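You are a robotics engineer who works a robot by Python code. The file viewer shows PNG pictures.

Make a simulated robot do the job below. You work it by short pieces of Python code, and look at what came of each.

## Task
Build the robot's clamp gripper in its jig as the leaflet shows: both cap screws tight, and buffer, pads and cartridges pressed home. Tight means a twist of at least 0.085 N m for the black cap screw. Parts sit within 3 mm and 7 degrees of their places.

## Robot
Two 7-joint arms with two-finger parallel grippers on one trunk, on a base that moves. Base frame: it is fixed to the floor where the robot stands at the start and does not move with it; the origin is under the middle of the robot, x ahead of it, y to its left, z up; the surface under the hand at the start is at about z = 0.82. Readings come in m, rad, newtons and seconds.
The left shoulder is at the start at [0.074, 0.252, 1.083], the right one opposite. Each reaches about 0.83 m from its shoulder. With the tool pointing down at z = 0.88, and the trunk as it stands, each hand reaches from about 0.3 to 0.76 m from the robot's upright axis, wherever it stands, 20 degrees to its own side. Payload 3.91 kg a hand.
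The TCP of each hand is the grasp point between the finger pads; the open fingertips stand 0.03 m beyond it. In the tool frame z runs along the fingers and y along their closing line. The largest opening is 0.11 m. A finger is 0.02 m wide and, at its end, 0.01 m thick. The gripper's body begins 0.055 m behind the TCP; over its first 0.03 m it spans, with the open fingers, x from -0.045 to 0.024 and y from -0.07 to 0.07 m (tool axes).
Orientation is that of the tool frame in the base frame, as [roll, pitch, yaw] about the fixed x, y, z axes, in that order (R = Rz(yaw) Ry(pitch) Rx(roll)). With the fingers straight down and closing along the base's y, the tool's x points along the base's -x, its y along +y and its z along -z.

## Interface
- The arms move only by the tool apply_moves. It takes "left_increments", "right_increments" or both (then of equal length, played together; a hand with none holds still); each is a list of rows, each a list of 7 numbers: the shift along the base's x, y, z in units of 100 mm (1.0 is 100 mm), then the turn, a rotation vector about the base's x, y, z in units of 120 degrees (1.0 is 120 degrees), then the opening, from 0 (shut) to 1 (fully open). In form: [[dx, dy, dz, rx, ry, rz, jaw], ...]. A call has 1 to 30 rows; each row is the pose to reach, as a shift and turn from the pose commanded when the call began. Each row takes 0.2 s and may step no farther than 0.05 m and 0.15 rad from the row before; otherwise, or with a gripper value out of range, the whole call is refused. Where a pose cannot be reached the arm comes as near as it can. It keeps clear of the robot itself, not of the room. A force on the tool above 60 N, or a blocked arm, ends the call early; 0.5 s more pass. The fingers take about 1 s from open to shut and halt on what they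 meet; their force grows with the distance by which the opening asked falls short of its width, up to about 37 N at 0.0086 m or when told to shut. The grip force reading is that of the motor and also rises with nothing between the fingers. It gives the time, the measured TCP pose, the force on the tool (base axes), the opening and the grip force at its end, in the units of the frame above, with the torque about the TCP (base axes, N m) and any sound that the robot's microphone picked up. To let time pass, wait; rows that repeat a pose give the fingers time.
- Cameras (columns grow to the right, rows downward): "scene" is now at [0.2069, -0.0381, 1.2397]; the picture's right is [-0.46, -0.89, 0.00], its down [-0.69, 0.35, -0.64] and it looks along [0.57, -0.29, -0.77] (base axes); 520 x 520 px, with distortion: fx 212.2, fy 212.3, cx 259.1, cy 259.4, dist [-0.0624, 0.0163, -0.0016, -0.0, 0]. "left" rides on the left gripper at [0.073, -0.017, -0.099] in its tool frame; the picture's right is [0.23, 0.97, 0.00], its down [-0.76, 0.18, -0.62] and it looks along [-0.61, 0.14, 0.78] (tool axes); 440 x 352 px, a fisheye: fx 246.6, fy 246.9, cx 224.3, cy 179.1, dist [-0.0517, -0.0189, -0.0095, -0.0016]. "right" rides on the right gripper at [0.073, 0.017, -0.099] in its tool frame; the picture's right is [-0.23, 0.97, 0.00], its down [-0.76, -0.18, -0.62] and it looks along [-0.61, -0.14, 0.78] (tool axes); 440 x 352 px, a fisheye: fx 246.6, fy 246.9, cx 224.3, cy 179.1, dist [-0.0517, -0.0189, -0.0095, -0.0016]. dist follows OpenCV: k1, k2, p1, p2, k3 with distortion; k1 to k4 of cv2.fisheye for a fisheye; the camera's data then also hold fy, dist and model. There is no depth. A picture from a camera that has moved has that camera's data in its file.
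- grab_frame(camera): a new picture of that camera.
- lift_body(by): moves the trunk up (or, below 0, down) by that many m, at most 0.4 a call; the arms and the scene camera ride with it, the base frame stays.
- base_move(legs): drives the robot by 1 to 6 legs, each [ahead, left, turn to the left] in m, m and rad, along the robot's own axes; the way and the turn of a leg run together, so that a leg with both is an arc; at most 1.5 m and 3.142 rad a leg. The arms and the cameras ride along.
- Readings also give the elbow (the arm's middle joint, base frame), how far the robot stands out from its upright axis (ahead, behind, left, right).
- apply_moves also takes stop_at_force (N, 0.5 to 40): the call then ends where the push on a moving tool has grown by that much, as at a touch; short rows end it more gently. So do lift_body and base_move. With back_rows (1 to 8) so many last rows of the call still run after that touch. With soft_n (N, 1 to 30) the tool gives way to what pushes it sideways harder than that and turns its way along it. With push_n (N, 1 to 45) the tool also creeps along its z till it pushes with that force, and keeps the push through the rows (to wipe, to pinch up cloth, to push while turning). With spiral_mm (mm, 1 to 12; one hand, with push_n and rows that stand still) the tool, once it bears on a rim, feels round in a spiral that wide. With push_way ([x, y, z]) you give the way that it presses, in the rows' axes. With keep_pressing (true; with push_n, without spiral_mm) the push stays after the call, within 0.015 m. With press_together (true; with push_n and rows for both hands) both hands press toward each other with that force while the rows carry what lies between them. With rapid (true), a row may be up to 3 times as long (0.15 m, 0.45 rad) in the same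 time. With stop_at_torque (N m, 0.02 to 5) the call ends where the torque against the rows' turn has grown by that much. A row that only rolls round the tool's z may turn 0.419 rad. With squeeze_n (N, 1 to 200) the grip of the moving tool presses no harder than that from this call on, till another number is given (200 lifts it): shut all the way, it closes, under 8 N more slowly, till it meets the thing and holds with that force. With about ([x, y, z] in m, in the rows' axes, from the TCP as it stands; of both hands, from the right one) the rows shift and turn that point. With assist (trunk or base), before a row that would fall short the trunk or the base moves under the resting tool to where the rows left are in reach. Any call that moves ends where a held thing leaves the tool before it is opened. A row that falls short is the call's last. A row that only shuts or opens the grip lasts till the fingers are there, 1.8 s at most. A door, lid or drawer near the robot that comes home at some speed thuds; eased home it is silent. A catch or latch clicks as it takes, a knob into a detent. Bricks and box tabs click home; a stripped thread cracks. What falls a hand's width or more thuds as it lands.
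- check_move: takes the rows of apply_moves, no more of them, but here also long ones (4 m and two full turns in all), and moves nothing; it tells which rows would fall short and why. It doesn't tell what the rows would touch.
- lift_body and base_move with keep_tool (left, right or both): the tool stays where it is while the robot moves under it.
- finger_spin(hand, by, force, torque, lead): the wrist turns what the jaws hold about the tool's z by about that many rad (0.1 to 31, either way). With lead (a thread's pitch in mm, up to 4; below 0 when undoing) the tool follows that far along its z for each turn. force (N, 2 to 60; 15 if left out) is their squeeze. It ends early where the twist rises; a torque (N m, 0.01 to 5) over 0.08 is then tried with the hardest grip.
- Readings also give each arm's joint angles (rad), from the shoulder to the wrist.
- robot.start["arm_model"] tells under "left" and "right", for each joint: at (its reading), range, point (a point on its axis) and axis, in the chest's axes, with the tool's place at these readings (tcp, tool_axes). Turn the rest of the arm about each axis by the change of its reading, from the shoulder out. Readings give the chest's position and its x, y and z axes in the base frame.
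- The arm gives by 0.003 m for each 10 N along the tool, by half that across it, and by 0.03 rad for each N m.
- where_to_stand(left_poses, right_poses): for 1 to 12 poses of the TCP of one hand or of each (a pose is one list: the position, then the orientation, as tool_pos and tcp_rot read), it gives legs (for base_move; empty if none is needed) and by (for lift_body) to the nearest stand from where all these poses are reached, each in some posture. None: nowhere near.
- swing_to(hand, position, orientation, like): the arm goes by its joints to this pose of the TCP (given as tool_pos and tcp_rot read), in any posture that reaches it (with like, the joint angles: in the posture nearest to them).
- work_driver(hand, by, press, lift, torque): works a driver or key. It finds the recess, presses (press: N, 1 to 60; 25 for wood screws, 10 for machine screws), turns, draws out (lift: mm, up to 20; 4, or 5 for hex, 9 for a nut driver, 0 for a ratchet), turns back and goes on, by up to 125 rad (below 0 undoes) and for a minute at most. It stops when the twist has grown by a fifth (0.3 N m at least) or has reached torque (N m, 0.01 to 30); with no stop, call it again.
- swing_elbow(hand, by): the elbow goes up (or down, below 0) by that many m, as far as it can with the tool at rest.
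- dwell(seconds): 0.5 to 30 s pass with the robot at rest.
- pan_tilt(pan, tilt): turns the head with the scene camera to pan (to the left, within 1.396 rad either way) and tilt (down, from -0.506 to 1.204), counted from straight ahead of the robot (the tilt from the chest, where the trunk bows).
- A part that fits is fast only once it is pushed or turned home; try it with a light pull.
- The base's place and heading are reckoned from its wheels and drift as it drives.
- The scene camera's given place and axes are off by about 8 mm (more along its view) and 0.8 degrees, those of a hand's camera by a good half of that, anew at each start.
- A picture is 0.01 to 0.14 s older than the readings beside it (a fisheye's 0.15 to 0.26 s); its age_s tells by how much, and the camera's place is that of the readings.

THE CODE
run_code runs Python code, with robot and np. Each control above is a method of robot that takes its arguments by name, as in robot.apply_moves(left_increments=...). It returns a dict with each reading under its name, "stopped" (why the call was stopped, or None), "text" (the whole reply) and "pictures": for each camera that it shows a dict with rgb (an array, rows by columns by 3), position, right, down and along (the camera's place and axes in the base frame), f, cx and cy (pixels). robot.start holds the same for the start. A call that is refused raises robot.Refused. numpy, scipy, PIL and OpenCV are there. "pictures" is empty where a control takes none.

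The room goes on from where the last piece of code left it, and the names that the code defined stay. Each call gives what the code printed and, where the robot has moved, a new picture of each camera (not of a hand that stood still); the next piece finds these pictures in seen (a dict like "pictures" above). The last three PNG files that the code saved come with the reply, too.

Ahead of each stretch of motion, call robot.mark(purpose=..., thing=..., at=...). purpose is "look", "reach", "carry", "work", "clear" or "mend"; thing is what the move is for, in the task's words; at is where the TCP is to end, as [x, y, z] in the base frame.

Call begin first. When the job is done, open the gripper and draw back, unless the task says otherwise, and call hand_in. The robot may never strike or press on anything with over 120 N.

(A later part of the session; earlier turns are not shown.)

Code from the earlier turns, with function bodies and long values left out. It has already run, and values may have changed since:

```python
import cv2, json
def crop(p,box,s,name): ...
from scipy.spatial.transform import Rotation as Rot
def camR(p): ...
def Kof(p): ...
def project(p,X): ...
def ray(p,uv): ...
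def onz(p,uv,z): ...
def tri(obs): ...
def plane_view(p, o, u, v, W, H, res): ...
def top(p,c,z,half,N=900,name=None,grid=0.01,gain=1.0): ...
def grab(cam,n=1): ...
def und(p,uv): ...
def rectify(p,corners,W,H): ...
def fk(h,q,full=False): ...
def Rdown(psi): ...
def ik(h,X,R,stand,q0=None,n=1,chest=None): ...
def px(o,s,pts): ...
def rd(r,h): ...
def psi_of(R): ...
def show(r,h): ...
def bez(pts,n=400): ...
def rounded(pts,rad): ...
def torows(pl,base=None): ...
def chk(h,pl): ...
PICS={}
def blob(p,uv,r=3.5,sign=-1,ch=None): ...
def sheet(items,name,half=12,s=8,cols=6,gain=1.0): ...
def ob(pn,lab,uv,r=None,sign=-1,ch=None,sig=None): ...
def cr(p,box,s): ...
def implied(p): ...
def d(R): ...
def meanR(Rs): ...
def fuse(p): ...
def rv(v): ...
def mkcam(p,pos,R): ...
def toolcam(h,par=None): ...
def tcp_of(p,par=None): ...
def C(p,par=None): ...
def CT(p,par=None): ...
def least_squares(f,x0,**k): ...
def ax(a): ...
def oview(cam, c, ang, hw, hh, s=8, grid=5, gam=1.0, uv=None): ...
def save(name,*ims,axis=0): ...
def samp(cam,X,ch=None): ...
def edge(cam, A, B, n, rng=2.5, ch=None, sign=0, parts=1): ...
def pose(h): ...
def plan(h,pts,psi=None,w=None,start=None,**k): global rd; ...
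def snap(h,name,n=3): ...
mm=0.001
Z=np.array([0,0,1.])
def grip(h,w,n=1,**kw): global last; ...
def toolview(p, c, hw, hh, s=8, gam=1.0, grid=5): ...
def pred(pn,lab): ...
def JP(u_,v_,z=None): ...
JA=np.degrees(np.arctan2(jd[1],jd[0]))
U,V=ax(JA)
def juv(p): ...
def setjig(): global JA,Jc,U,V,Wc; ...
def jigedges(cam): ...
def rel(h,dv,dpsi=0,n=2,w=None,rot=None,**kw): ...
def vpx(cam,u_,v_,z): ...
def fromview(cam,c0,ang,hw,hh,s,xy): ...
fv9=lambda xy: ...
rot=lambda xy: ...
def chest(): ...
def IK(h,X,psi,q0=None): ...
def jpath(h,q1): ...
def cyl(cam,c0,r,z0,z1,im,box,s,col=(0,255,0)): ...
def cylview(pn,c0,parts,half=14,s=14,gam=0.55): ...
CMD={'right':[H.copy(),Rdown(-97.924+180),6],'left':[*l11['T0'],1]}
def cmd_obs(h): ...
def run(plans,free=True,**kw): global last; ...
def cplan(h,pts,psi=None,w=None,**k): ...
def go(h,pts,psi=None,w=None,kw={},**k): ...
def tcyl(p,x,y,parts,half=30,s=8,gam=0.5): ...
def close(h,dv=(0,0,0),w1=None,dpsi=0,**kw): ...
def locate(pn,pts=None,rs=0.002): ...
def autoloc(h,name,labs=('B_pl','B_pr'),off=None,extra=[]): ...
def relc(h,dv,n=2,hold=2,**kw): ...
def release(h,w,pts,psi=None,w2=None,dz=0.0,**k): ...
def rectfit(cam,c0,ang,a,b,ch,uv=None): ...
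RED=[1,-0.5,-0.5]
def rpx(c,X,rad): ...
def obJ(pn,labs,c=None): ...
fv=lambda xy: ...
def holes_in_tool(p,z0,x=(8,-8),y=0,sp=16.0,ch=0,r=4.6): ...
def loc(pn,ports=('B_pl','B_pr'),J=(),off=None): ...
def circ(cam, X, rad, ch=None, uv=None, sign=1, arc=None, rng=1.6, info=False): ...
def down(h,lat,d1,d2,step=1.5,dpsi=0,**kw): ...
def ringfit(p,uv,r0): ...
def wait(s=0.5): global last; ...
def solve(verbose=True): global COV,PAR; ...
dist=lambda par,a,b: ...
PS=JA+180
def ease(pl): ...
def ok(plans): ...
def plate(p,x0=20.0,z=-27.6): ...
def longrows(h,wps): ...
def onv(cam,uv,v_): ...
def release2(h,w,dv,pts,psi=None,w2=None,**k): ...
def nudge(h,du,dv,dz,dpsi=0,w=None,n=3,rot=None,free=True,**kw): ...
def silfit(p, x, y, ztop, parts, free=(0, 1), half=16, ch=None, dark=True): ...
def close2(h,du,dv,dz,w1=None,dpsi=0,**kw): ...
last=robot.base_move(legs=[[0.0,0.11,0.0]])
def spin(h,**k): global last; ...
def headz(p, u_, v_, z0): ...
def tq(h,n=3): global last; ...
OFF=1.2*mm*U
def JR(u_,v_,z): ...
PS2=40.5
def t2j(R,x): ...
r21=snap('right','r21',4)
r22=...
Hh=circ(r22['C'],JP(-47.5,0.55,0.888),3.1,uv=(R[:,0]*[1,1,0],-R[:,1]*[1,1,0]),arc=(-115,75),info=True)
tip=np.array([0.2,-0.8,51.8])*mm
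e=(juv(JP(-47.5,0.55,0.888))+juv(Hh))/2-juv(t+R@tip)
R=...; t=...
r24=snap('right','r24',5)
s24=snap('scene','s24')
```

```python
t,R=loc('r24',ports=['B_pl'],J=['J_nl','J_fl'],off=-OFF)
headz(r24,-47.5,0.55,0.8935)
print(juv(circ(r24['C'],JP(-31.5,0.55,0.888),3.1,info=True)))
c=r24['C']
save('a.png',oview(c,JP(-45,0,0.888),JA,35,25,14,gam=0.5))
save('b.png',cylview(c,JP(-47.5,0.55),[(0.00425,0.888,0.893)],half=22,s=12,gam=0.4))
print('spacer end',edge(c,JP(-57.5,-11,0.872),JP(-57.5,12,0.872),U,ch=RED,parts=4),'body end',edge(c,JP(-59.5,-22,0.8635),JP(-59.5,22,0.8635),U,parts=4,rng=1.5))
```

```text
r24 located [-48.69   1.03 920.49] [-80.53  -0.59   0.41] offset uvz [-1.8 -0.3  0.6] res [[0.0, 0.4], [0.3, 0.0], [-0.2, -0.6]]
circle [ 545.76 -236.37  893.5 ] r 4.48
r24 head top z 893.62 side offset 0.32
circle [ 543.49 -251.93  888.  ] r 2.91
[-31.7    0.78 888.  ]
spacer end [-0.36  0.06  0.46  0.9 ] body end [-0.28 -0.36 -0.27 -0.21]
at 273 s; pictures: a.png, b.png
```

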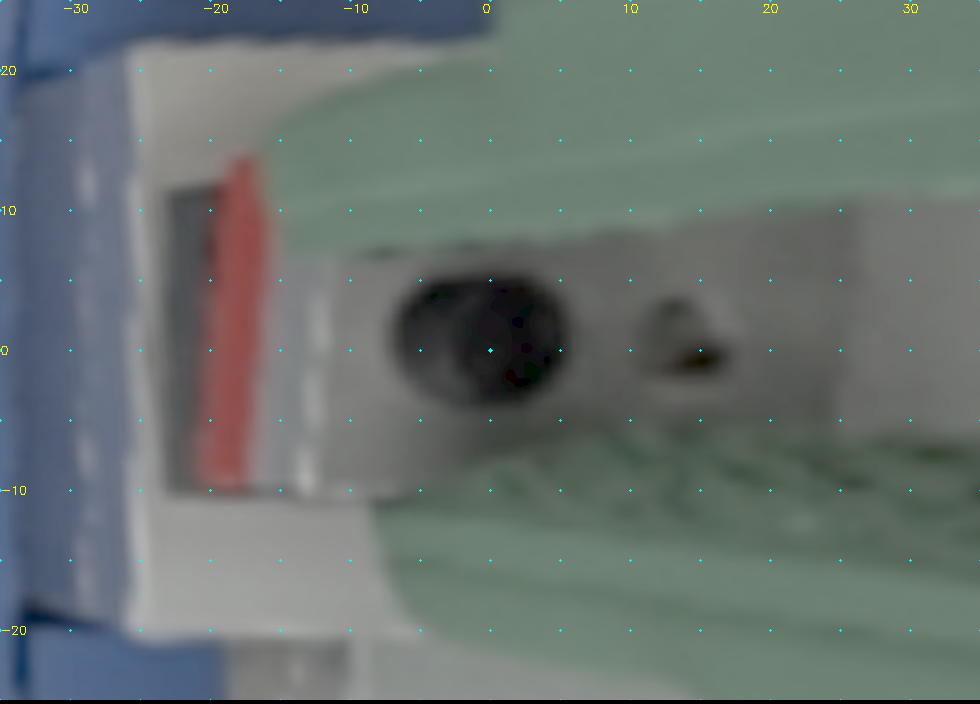

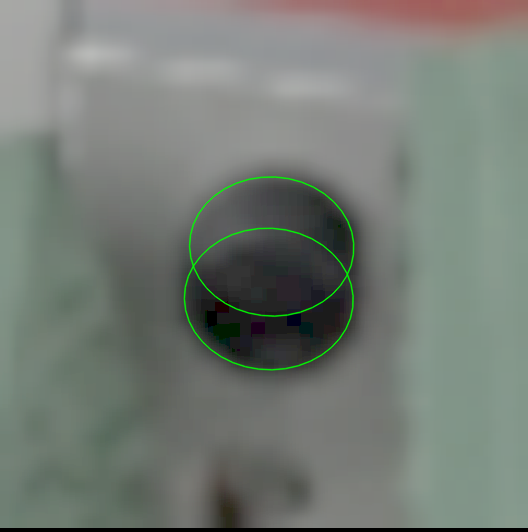

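```python
pl=cplan('right',[JP(-46.6,0.9,0.9201)],30.0)
run({'right':pl})
spin('right',by=8,force=15,torque=0.13,lead=0.8); wait()
r25=snap('right','r25',5); s25b=snap('scene','s25b'); print(last['right_elbow'])
crop(r25,(60,10,320,230),4,'a.png'); crop(s25b,(210,250,330,355),8,'b.png')
```

```text
right t 276.8 pos [ 0.5458 -0.2373  0.9204] psi 30.40 tilt [ 0.17 -0.07] F [0.0, 0.3, -0.2] T [-0.03, 0.0, 0.01] w 0.0165 ff 0.0 q [ 2.05 -0.03 -1.42  1.45  1.49 -1.72  0.81] stopped: None
   > right joints allow a turn about the tool's z of: [2.269, -3.665]
    right at [-45.77   1.36 920.03] [30.42  0.14 -0.01] err [ 0.4  0.2 -0. ]
right t 295.6 pos [ 0.5453 -0.2361  0.9205] psi 96.63 tilt [ 0.05 -0.22] F [0.7, -0.1, -0.6] T [0.03, 0.02, 0.01] w 0.0161 ff 0.0 q [ 1.97 -0.05 -1.33  1.45  1.4  -1.8  -0.36] stopped: the twist at the wrist rose to the torque asked for
   > left_mean force: [0.06, -0.09, 0.1]
   > right_mean force: [0.28, 0.15, -0.28]
   > fingers rolled: 1.937
   > strokes: 5
   > stopped: the twist at the wrist rose to the torque asked for
    right at [-47.17   0.26 920.48] [96.68 -0.03 -0.16] err [0. 0. 0.]
mean F [0.28, -0.29, -0.05] [0.21, -0.06, 0.28]
r25 fused [ 0.5452 -0.2365  0.9204] [96.68 -0.03 -0.16] fk [ 0.5465 -0.2371  0.9211] [96.64  0.02 -0.13]
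[0.4468, -0.523, 1.05]
at 296 s; pictures: scene, right, a.png, b.png
```

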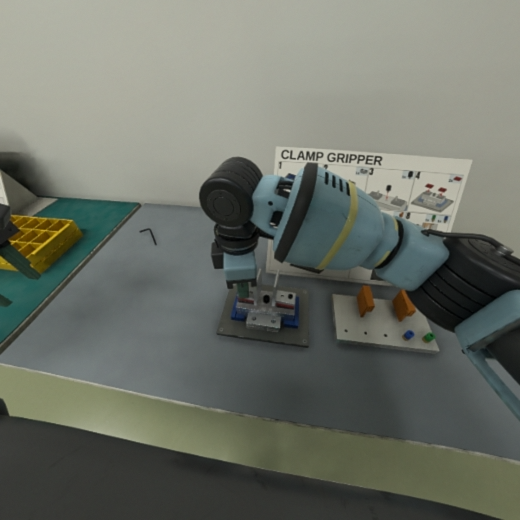

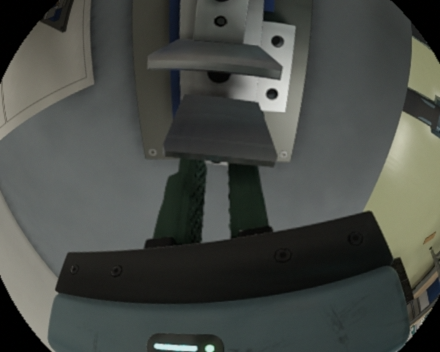

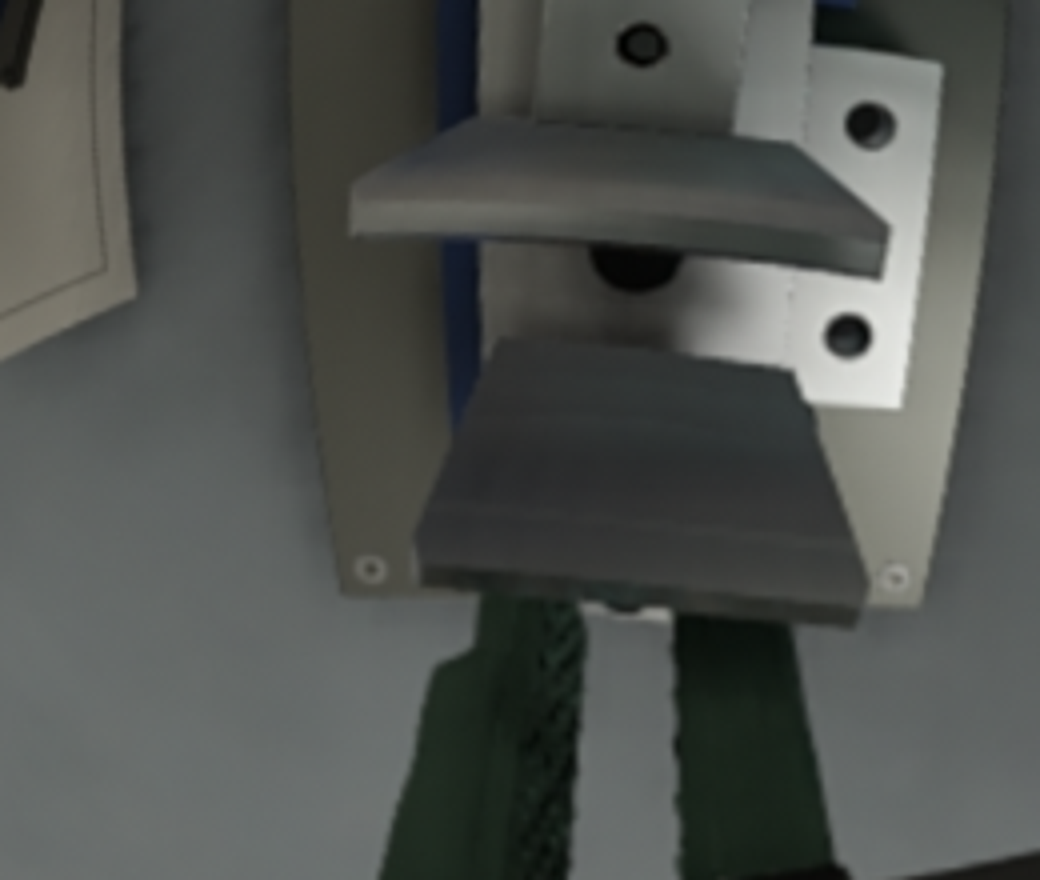

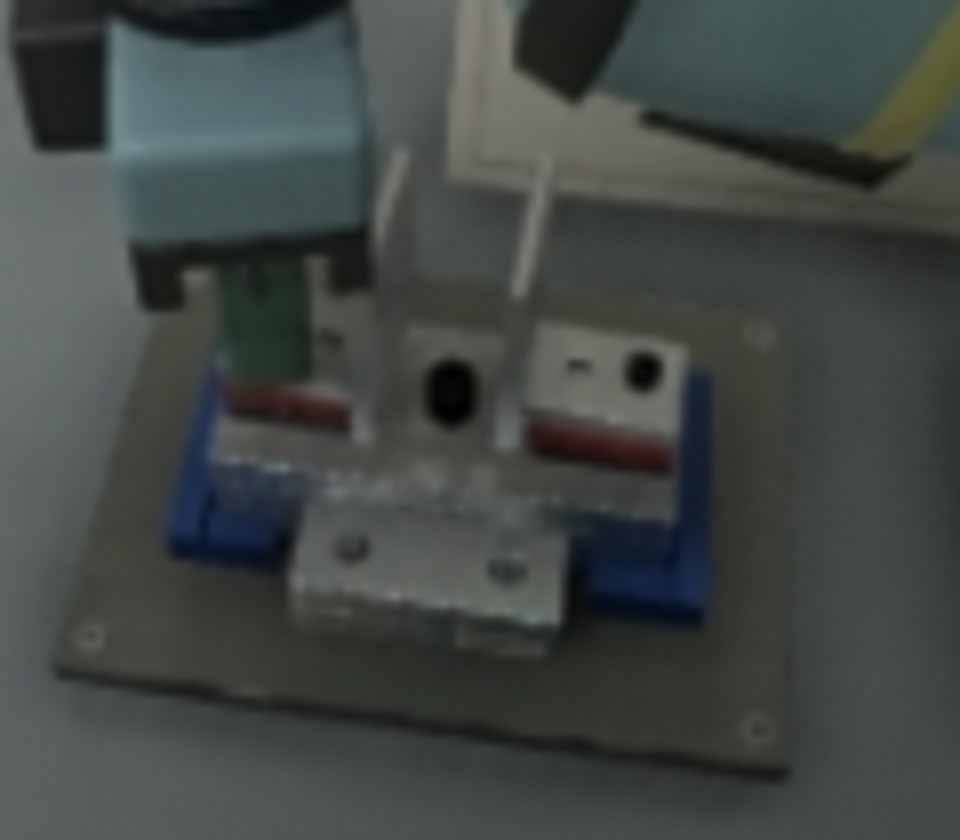

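```python
t,R=loc('r25',J=['J_nl','J_fl'],off=-OFF)
save('a.png',oview(r25['C'],JP(0,0,0.9415),JA,35,30,14,gam=0.6))
close('right',squeeze_n=200)
rel('right',[0,0,0],-24,n=8,free=False,stop_at_torque=0.11)
```

```text
r25 located [-45.82   1.03 921.27] [96.74 -0.04 -0.03] offset uvz [1.4 0.7 0.8] res [[0.3, -0.3], [-0.2, -0.4], [-0.9, 0.9], [0.8, 0.3]]
right t 296.7 pos [ 0.5454 -0.2361  0.9205] psi 96.63 tilt [ 0.04 -0.11] F [-0.6, 0.1, 0.8] T [-0.04, -0.02, -0.01] w 0.0083 ff 36.7 q [ 1.97 -0.05 -1.33  1.45  1.4  -1.8  -0.36] stopped: None
   > left_mean force: [-0.24, 0.11, 0.1]
   > right_mean force: [-0.19, -0.05, -0.29]
   > right joints allow a turn about the tool's z of: [3.316, -2.618]
    right at [-47.18   0.35 920.43] [96.68 -0.04 -0.1 ]
right t 297.6 pos [ 0.5454 -0.236   0.9205] psi 94.74 tilt [-0.13 -0.24] F [-0.8, -0.4, -0.1] T [0.02, 0.0, -0.06] w 0.0085 ff 36.6 q [ 1.98 -0.05 -1.34  1.45  1.41 -1.79 -0.32] stopped: stopped in row 2 (right hand): the torque grew by the amount asked; the commanded pose is now the measured one
   > right joints allow a turn about the tool's z of: [3.316, -2.618]
   > stopped in row 2 (right hand): the torque grew by the amount asked; the commanded pose is now the measured one
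    right at [-46.33   0.41 920.78] [94.82 -0.12 -0.29] err [0. 0. 0.]
at 298 s; pictures: scene, right, a.png
```

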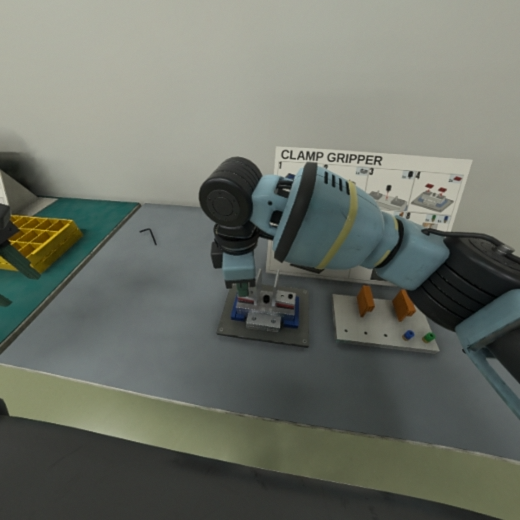

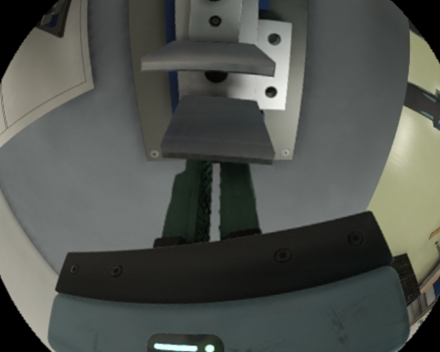

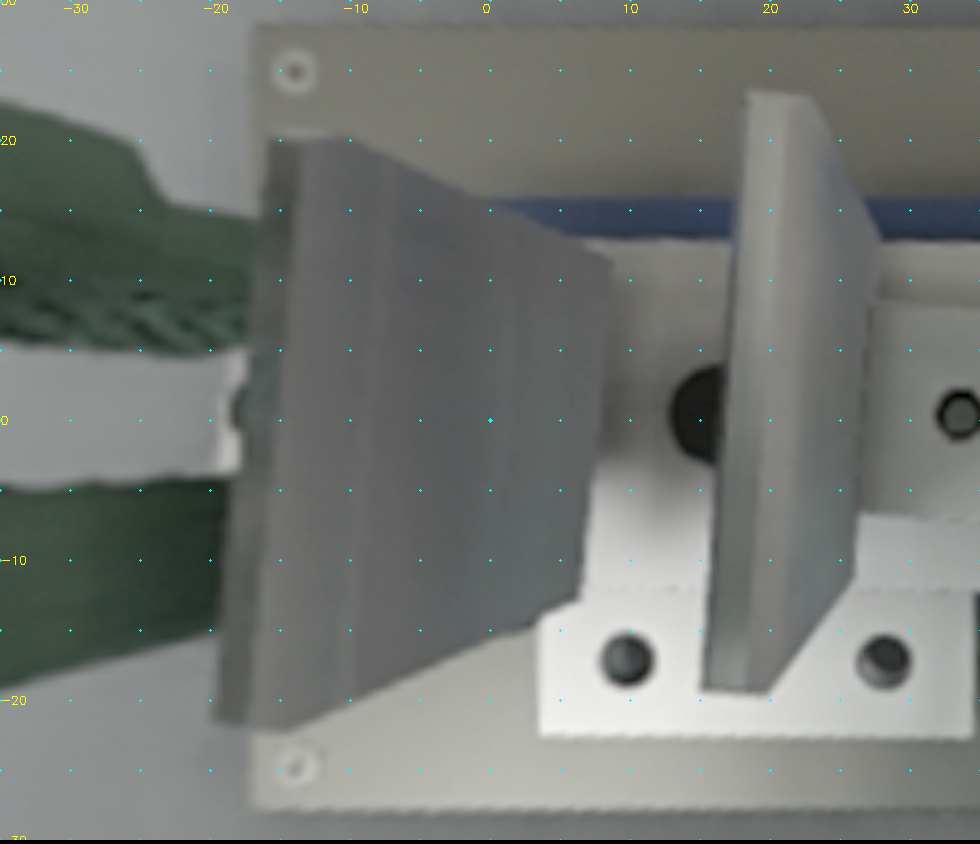

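```python
OFF=1.2*mm*U+0.4*mm*V
p0=CMD['right'][0].copy()
robot.mark(purpose='reach',thing='pad',at=JR(208,28.5,0.90).tolist())
pl=ease(release2('right',0.018,[0,0,0],[[p0[0],p0[1],0.995],JR(60,10,0.995),JR(208,28.5,0.96),JR(208,28.5,0.928)],PS+90,0.03,v=0.028,rad=0.022,turn=(0.25,0.92),wspan=(0.3,0.9)))
print([juv(p0+a).round().tolist() for a,b,c in pl])
if ok({'right':pl}):
    run({'right':pl}); wait(); r26=snap('right','r26',6); s26=snap('scene','s26'); print(last['right_elbow'])
    save('a.png',oview(C('r26'),JR(235,28.5,0.8835),JA,75,45,8,gam=0.6))
    crop(s26,(210,250,330,355),8,'b.png')
```

```text
[[-46.0, 0.0, 921.0], [-46.0, 0.0, 933.0], [-46.0, 0.0, 955.0], [-45.0, 1.0, 982.0], [-23.0, 3.0, 995.0], [4.0, 5.0, 995.0], [30.0, 8.0, 995.0], [52.0, 10.0, 995.0], [72.0, 12.0, 992.0], [91.0, 14.0, 988.0], [110.0, 17.0, 983.0], [130.0, 19.0, 979.0], [151.0, 22.0, 974.0], [175.0, 25.0, 968.0], [201.0, 28.0, 960.0], [209.0, 29.0, 940.0], [209.0, 29.0, 930.0], [209.0, 29.0, 928.0]]
18 every row is in reach
right t 301.6 pos [ 0.5369 -0.4938  0.928 ] psi 172.49 tilt [0.13 0.08] F [0.4, -0.1, 0.0] T [-0.03, 0.04, 0.04] w 0.0303 ff 0.0 q [ 2.04  0.68 -1.38  1.88  1.57 -1.72 -1.95] stopped: None
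   > right joints allow a turn about the tool's z of: [4.887, -1.047]
    right at [209.05  27.82 928.24] [172.51   0.06   0.02] err [-0.1 -0.5  0.1]
mean F [-0.35, 0.09, -0.12] [-0.31, -0.05, -0.26]
r26 fused [ 0.5369 -0.494   0.9282] [172.48   0.05   0.01] fk [ 0.5368 -0.4945  0.9277] [172.46  -0.03   0.05]
[0.3616, -0.7437, 1.0722]
at 302 s; pictures: scene, right, a.png, b.png
```

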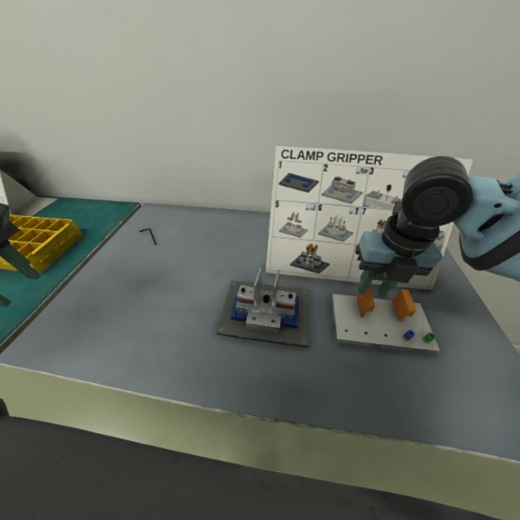

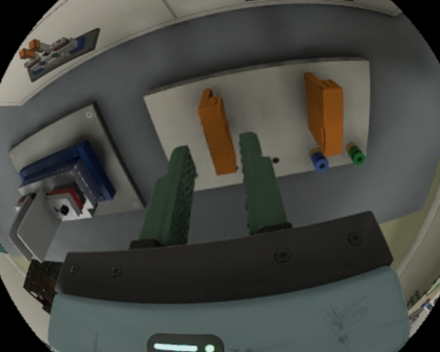

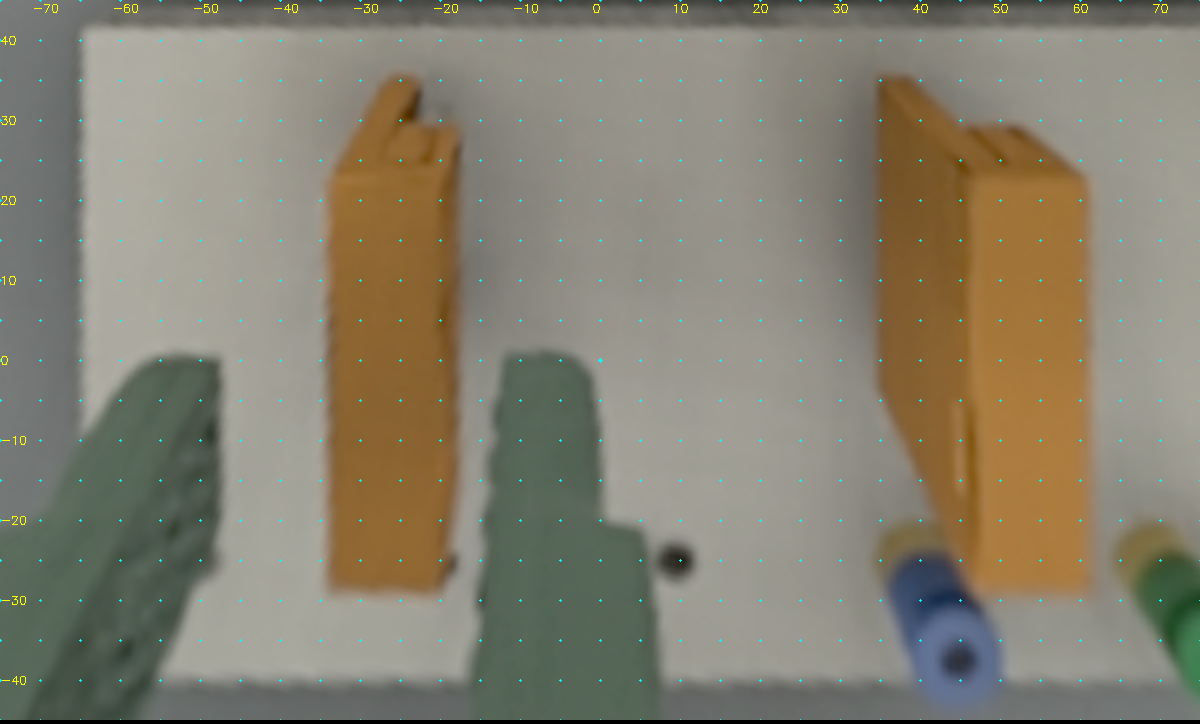

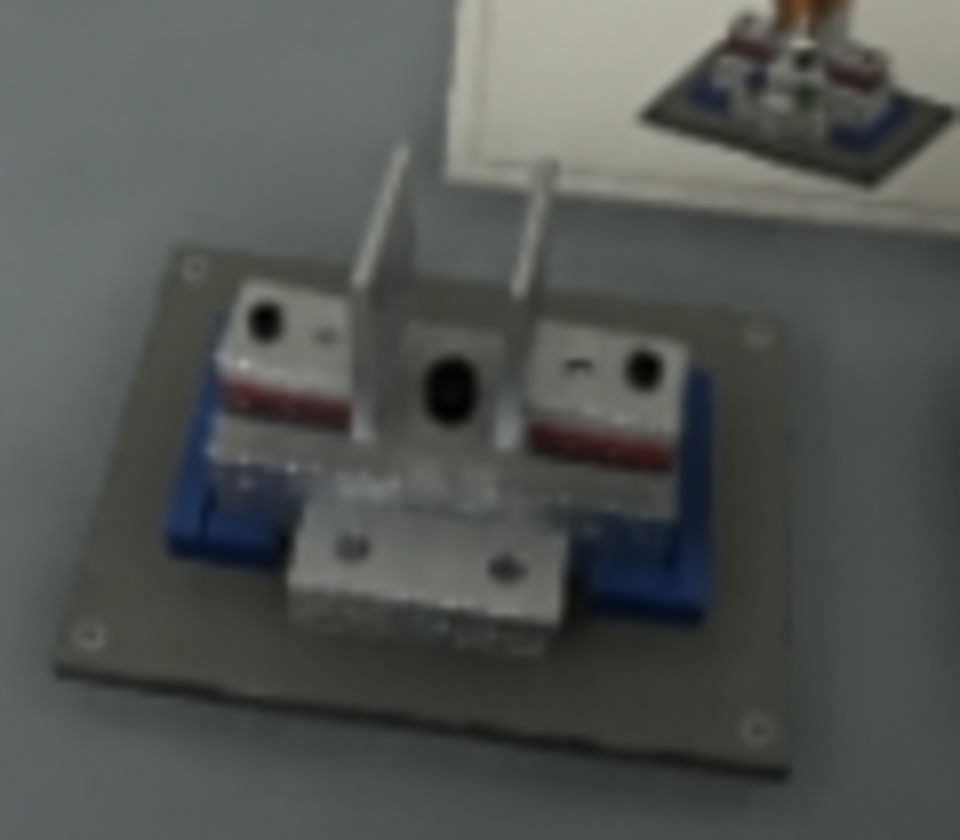

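```python
ORG=[1,0,-1]
def padedges(pn,u0,z,off):
    c=C(pn); Q=lambda u_,v_:JP(u_,v_,z)+off
    print(pn,'cam',juv(c['position']-off).round(0),'u-',edge(c,Q(u0-7,8),Q(u0-7,48),U,ch=ORG,parts=2)+u0-7,'u+',edge(c,Q(u0+7,8),Q(u0+7,48),U,ch=ORG,parts=2)+u0+7,'v-',edge(c,Q(u0-5,1.5),Q(u0+5,1.5),V,ch=ORG)+1.5,'v+',edge(c,Q(u0-5,53.5),Q(u0+5,53.5),V,ch=ORG)+53.5)
for z in [0.8855]:
    for pn in ['r10','r12','r13']: padedges(pn,208,z,0*OFF)
    for pn in ['r20','r26']: padedges(pn,208,z,OFF)
    for pn in ['r3','r2']: padedges(pn,288,z,0*OFF)
    for pn in ['r20','r26']: padedges(pn,288,z,OFF)
ims=[oview(C('r26'),JR(u0,53.2,0.86),0,20,32,9,gam=0.6,uv=(U,Z)) for u0 in (208,288)]+[oview(C('r20'),JR(208,2,0.86),0,20,32,9,gam=0.6,uv=(U,Z)),oview(C('r12'),JP(288,1.5,0.86),0,20,32,9,gam=0.6,uv=(U,Z))]
save('a.png',*ims,axis=1)
save('b.png',oview(C('r13'),JP(215.5,27.5,0.86),0,40,32,9,gam=0.6,uv=(V,Z)),oview(C('r26'),JR(281,27.5,0.86),0,40,32,9,gam=0.6,uv=(V,Z)),axis=1)
```

```text
r10 cam [247. -51. 999.] u- [201.79 201.6 ] u+ [216.02 216.25] v- 1.98 v+ 52.66
r12 cam [286. -52. 977.] u- [202.64 202.5 ] u+ [216.37 216.37] v- 2.6100000000000003 v+ 52.37
r13 cam [289. -52. 971.] u- [202.58 202.49] u+ [216.4  216.14] v- 2.91 v+ 53.08
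r20 cam [214. -98. 981.] u- [201.76 201.6 ] u+ [216.14 215.99] v- 1.81 v+ 52.39
r26 cam [ 229.  105. 1025.] u- [201.44 201.33] u+ [216.91 217.13] v- 0.9 v+ 53.27
r3 cam [328. -50. 965.] u- [281.73 281.59] u+ [296.5  296.97] v- 2.77 v+ 53.34
r2 cam [ 332.  -54. 1042.] u- [281.14 280.88] u+ [295.41 295.67] v- 1.62 v+ 54.25
r20 cam [214. -98. 981.] u- [279.65 279.58] u+ [294.46 294.29] v- 1.18 v+ 52.57
r26 cam [ 229.  105. 1025.] u- [281.55 280.37] u+ [295.29 295.19] v- 0.76 v+ 53.12
at 302 s; pictures: a.png, b.png
```

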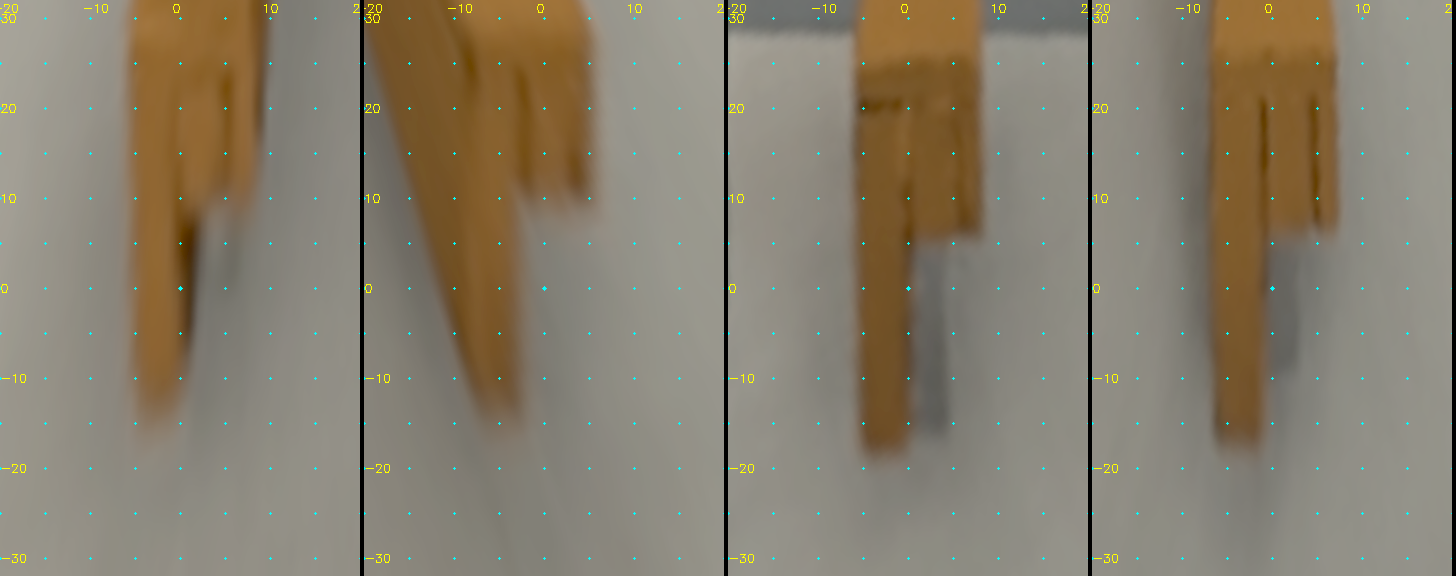

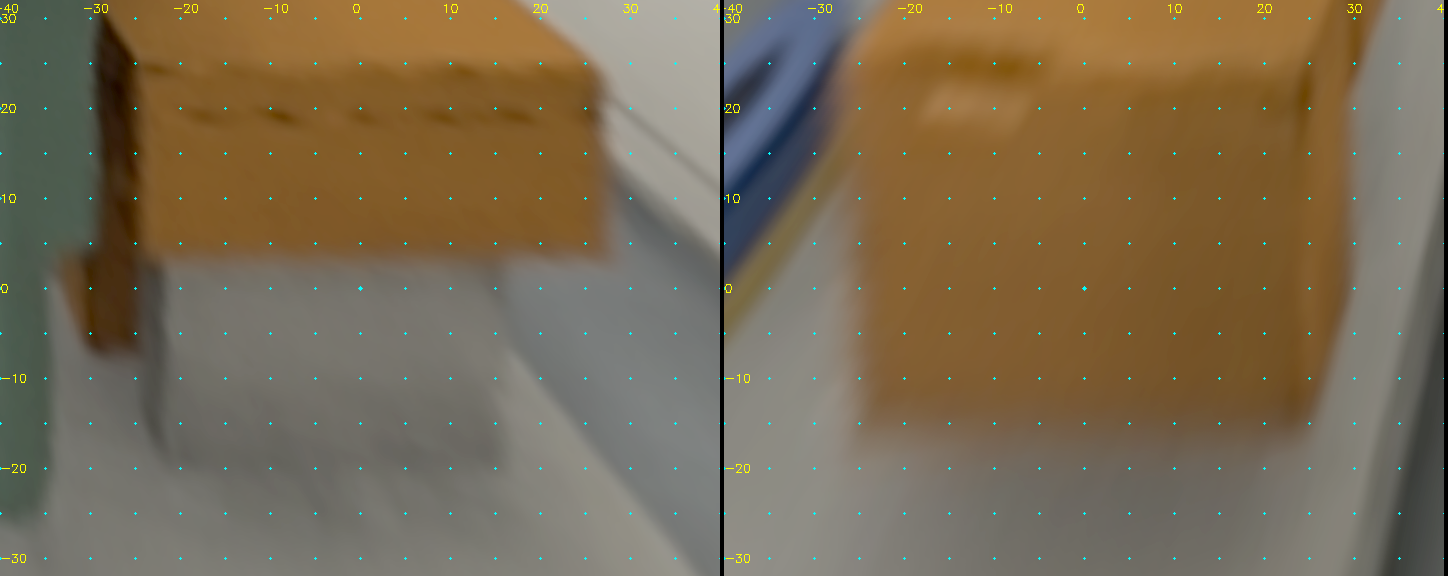

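```python
run({'right':ease(cplan('right',[JR(208.6,27.5,0.9012)],PS+90-0.3,0.026,v=0.012))}); 
close('right'); r27=snap('right','r27',4)
c=PICS['r25']['C']
def platetop(c,u0,v0,yaw,z=0.9415):
    a,b=ax(JA+yaw); c0=JP(u0,v0,z); Q=lambda x,y:c0+x*mm*a+y*mm*b
    print('u-',edge(c,Q(-1.5,-19),Q(-1.5,19),a,rng=1.2,parts=4),'u+',edge(c,Q(1.5,-19),Q(1.5,19),a,rng=1.2,parts=4),'v-',edge(c,Q(-1,-21),Q(1,-21),b),'v+',edge(c,Q(-1,21),Q(1,21),b))
platetop(c,-16.5,-0.7,-5.2); platetop(c,18.15,1.95,-4.7)
if 0.011<last['right_gripper_width']<0.016:
    aL,bL=ax(JA-5.2); TL=JR(-16.7,-0.7,0.995)+(1.75+1.0)*mm*aL
    robot.mark(purpose='carry',thing='pad',at=[TL[0],TL[1],0.963])
    p0=CMD['right'][0].copy()
    pl=ease(cplan('right',[[p0[0],p0[1],0.975],JR(90,10,1.012),[TL[0],TL[1],1.012],TL],PS-90-5.2,v=0.02,rad=0.025,turn=(0.17,0.96)))
    if ok({'right':pl}):
        run({'right':pl}); wait(); r28=snap('right','r28',6); s28=snap('scene','s28b')
        crop(r28,(100,0,340,240),4,'a.png'); crop(s28,(210,230,330,355),8,'b.png')
        save('c.png',*[toolview(p,[0,0,0.0157],40,20,10,gam=0.6) for p in (r27,r28)])
```

```text
right t 303.4 pos [ 0.5388 -0.4943  0.9018] psi 171.98 tilt [-0.12 -0.02] F [-0.1, 0.4, -0.5] T [0.02, -0.02, 0.0] w 0.0273 ff 0.1 q [ 2.01  0.69 -1.42  1.88  1.52 -1.68 -1.95] stopped: None
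   > right joints allow a turn about the tool's z of: [4.887, -1.047]
    right at [210.01  28.5  901.22] [172.    -0.1    0.03] err [0.1 0.4 0. ]
right t 304.0 pos [ 0.5387 -0.4943  0.9017] psi 171.98 tilt [-0.11  0.05] F [0.5, 0.9, 0.7] T [0.01, 0.0, 0.0] w 0.014 ff 37.2 q [ 2.01  0.69 -1.42  1.88  1.52 -1.67 -1.95] stopped: None
   > left_mean force: [0.15, -0.09, 0.01]
   > right_mean force: [-0.02, 0.62, -0.01]
   > right joints allow a turn about the tool's z of: [4.887, -1.047]
    right at [210.01  28.41 901.11] [172.    -0.09   0.07]
r27 fused [ 0.5373 -0.4951  0.9011] [172.    -0.09   0.07] fk [ 0.5371 -0.495   0.9014] [171.88  -0.11   0.09]
u- [ 0.29 -1.12 -0.49  0.27] u+ [-0.43 -0.35 -0.28 -0.27] v- -0.16 v+ -0.11
u- [-0.04  0.47  0.36  0.26] u+ [ 0.14  0.08 -1.05  0.  ] v- -0.54 v+ 0.57
29 right hand would fall short: row 26, 27, 28, 29 (row 26: joint 7 at its end (1 is at the shoulder); short by 0.004 m and 1.78 rad; another posture of the arm reaches the last pose; with assist the robot looks for a place from which the rows are in reach)
at 304 s; pictures: scene, right
```

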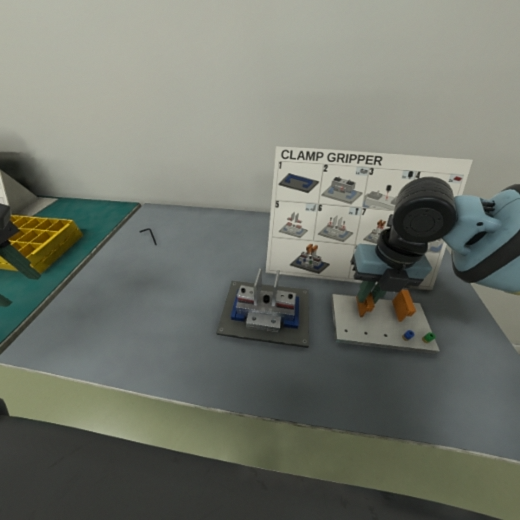

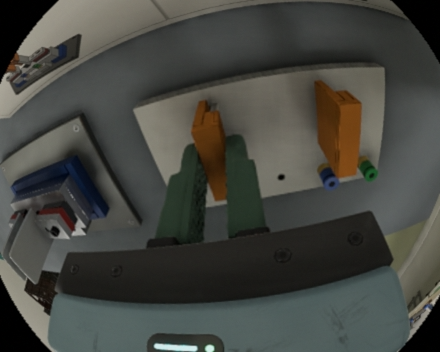

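```python
def torows(pl,base=None):
    d0,R0=(np.zeros(3),Rot.identity()) if base is None else base[:2]; out=[]; prev=np.zeros(3)
    for d_,R,j in pl:
        r_=(R*R0.inv()).as_rotvec(); n=np.linalg.norm(r_)
        if n>1e-6:
            alt=r_*(1-2*np.pi/n)
            if np.linalg.norm(alt-prev)<np.linalg.norm(r_-prev): r_=alt
        prev=r_; out.append([float(x) for x in np.r_[(d_-d0)*10,r_/(2*np.pi/3),np.clip(j,0,1)]])
    return out
TL[2]=1.005
pl=ease(cplan('right',[[p0[0],p0[1],0.975],JR(90,10,1.016),[TL[0],TL[1],1.016],TL],PS-90-5.2,v=0.022,rad=0.025,turn=(0.16,0.98)))
if ok({'right':pl}):
    run({'right':pl}); wait(); r28=snap('right','r28',6); s28=snap('scene','s28b')
    crop(r28,(100,0,340,240),4,'a.png'); crop(s28,(210,230,330,355),8,'b.png')
    save('c.png',*[toolview(p,[0,0,0.0157],40,20,10,gam=0.6) for p in (r27,r28)])
```

```text
28 every row is in reach
right t 310.0 pos [ 0.5403 -0.2705  1.0037] psi -12.98 tilt [0.01 0.03] F [-0.4, -0.8, 0.1] T [-0.01, -0.01, -0.02] w 0.014 ff 36.8 q [ 2.34  0.07 -1.52  1.51  1.8  -1.65  1.55] stopped: None
   > right joints allow a turn about the tool's z of: [1.745, -4.538]
    right at [ -12.15    0.74 1003.69] [-13.02   0.01   0.04] err [ 0.5  1.  -1. ]
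mean F [-0.12, 0.73, -0.05] [0.28, 0.04, -0.2]
r28 fused [ 0.5406 -0.2713  1.0037] [-12.99  -0.     0.04] fk [ 0.54   -0.2715  1.0046] [-12.92   0.1    0.05]
at 311 s; pictures: scene, right, a.png, b.png, c.png
```

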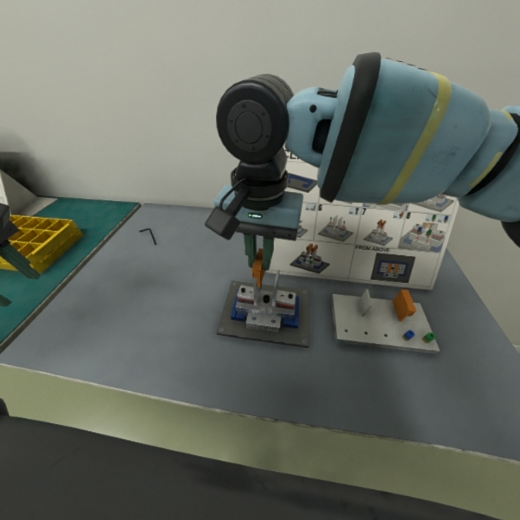

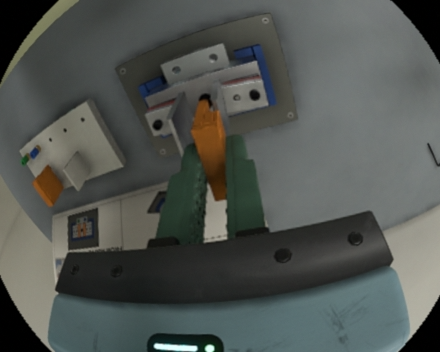

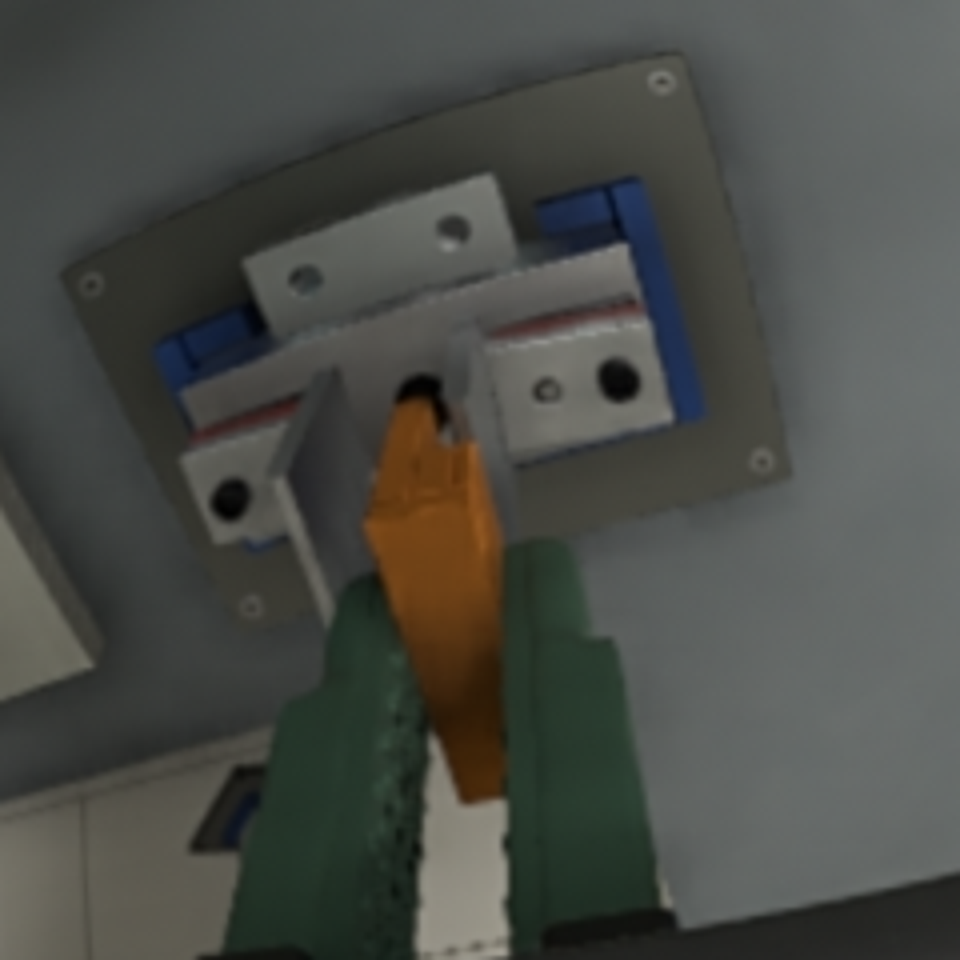

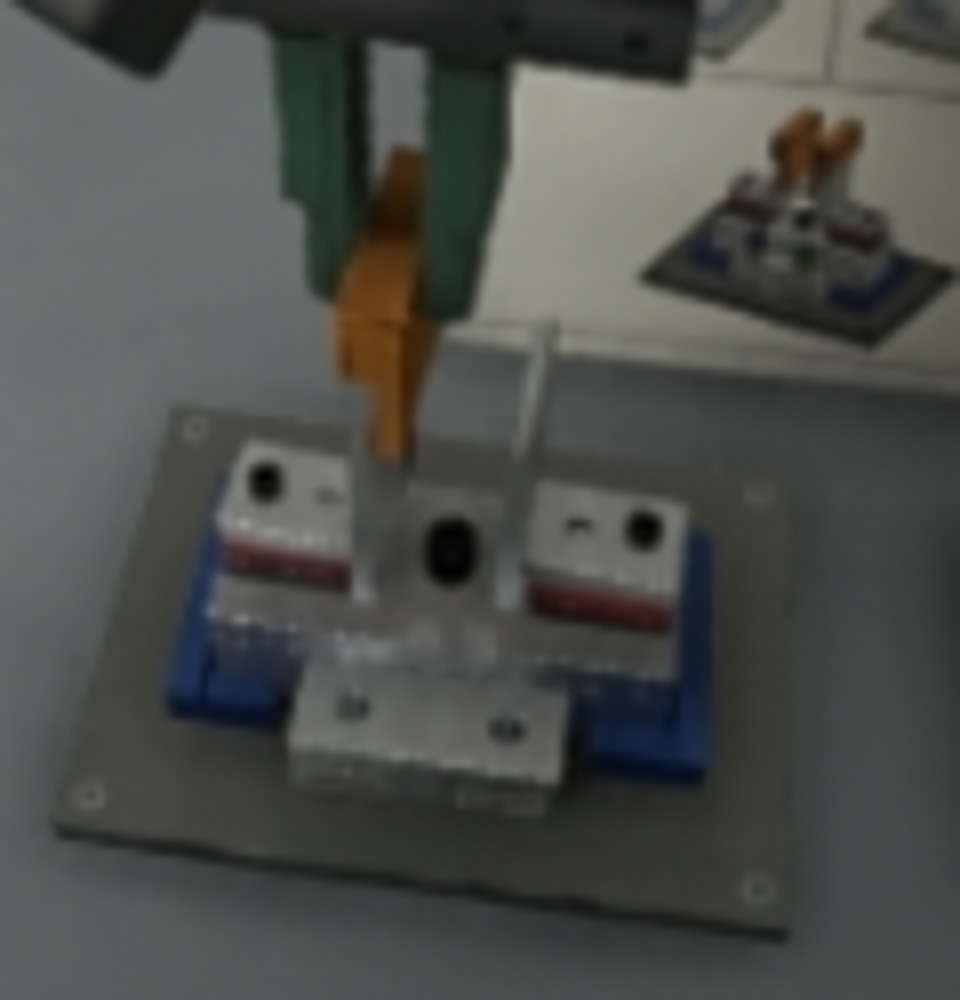

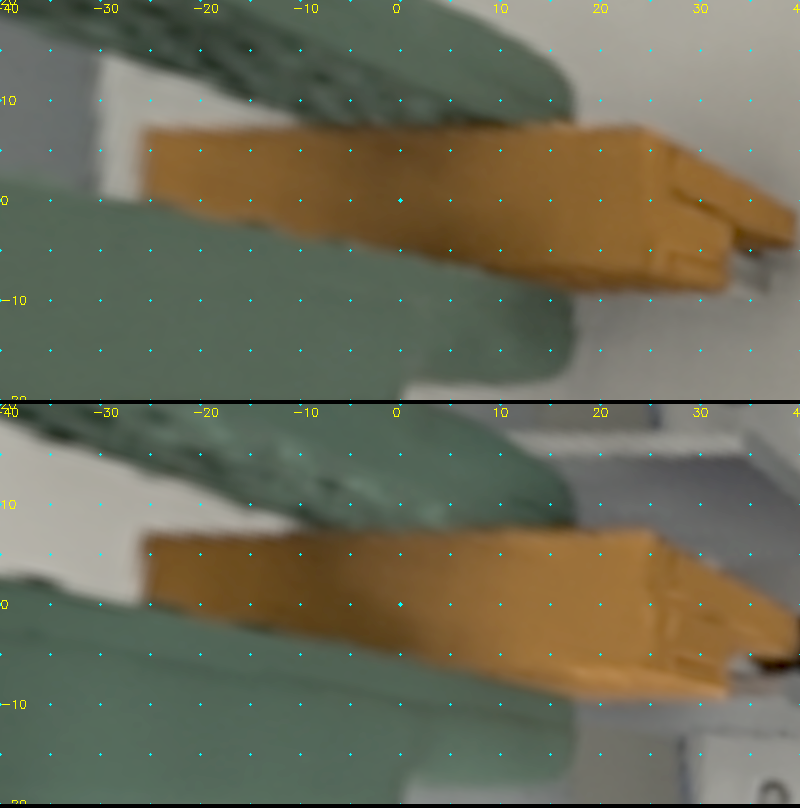

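```python
t,R=loc('r28',J=['J_nl','J_fl','J_nr','J_fr'],off=-OFF)
c=r28['C']
def footfit(c,u0,v0,yaw,sgn):
    a,b=ax(JA+yaw); c0=JP(u0,v0,0.8878); Q=lambda x,y:c0+x*mm*a*sgn+y*mm*b
    print('far',edge(c,Q(-10,13),Q(16,13),b,rng=1.8,parts=2),'near',edge(c,Q(-14,-13),Q(16,-13),b,rng=1.2,parts=2),'end',edge(c,Q(18,-11),Q(18,11),a,rng=1.8,parts=2))
footfit(c,-39.3,1.35,-5.2,-1); footfit(c,40.6,0.1,-4.7,1)
def wire(cam,segs,box,s,gam=0.6):
    im=np.array(cr(cam,box,s)); im=(255*(im/255.)**gam).astype(np.uint8)
    for S in segs:
        q=(project(cam,np.array(S))+0.5-box[:2])*s; cv2.polylines(im,[np.round(q*16).astype(np.int32)],True,(0,255,0),1,cv2.LINE_AA,4)
    return im
def jawwire(u0,v0,yaw,sgn):
    a,b=ax(JA+yaw); Q=lambda x,y,z:JP(u0,v0,z)+x*mm*a*sgn+y*mm*b
    return [[Q(-1.5,-21,.9415),Q(1.5,-21,.9415),Q(1.5,21,.9415),Q(-1.5,21,.9415)],[Q(-2.5,-22,.88),Q(2.5,-22,.88),Q(2.5,-22,.9375),Q(-2.5,-22,.9375)],[Q(2.5,-13,.8878),Q(40.5,-13,.8878),Q(40.5,13,.8878),Q(2.5,13,.8878)]]
W_=jawwire(-16.7,-0.8,-5.2,-1)+jawwire(18.3,1.95,-4.7,1)
save('a.png',wire(c,W_,(135,55,280,165),8))
pk=np.array([-0.3,1.45,35.7])*mm; print('pocket mouth',juv(t+R@pk))
```

```text
r28 located [ -13.31   -0.48 1004.8 ] [-12.95  -0.03   0.17] offset uvz [-1.2 -1.1  1.1] res [[-0.6, 0.1], [-0.2, 0.4], [0.5, 0.1], [0.2, -0.3], [0.2, -0.6], [0.4, -0.0]]
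far [0.98 0.31] near [-0.61  1.04] end [ 0.08 -0.77]
far [1.42 0.13] near [-0.63 -0.47] end [ 0.11 -0.02]
pocket mouth [-14.83  -0.08 969.11]
at 311 s; pictures: a.png
```

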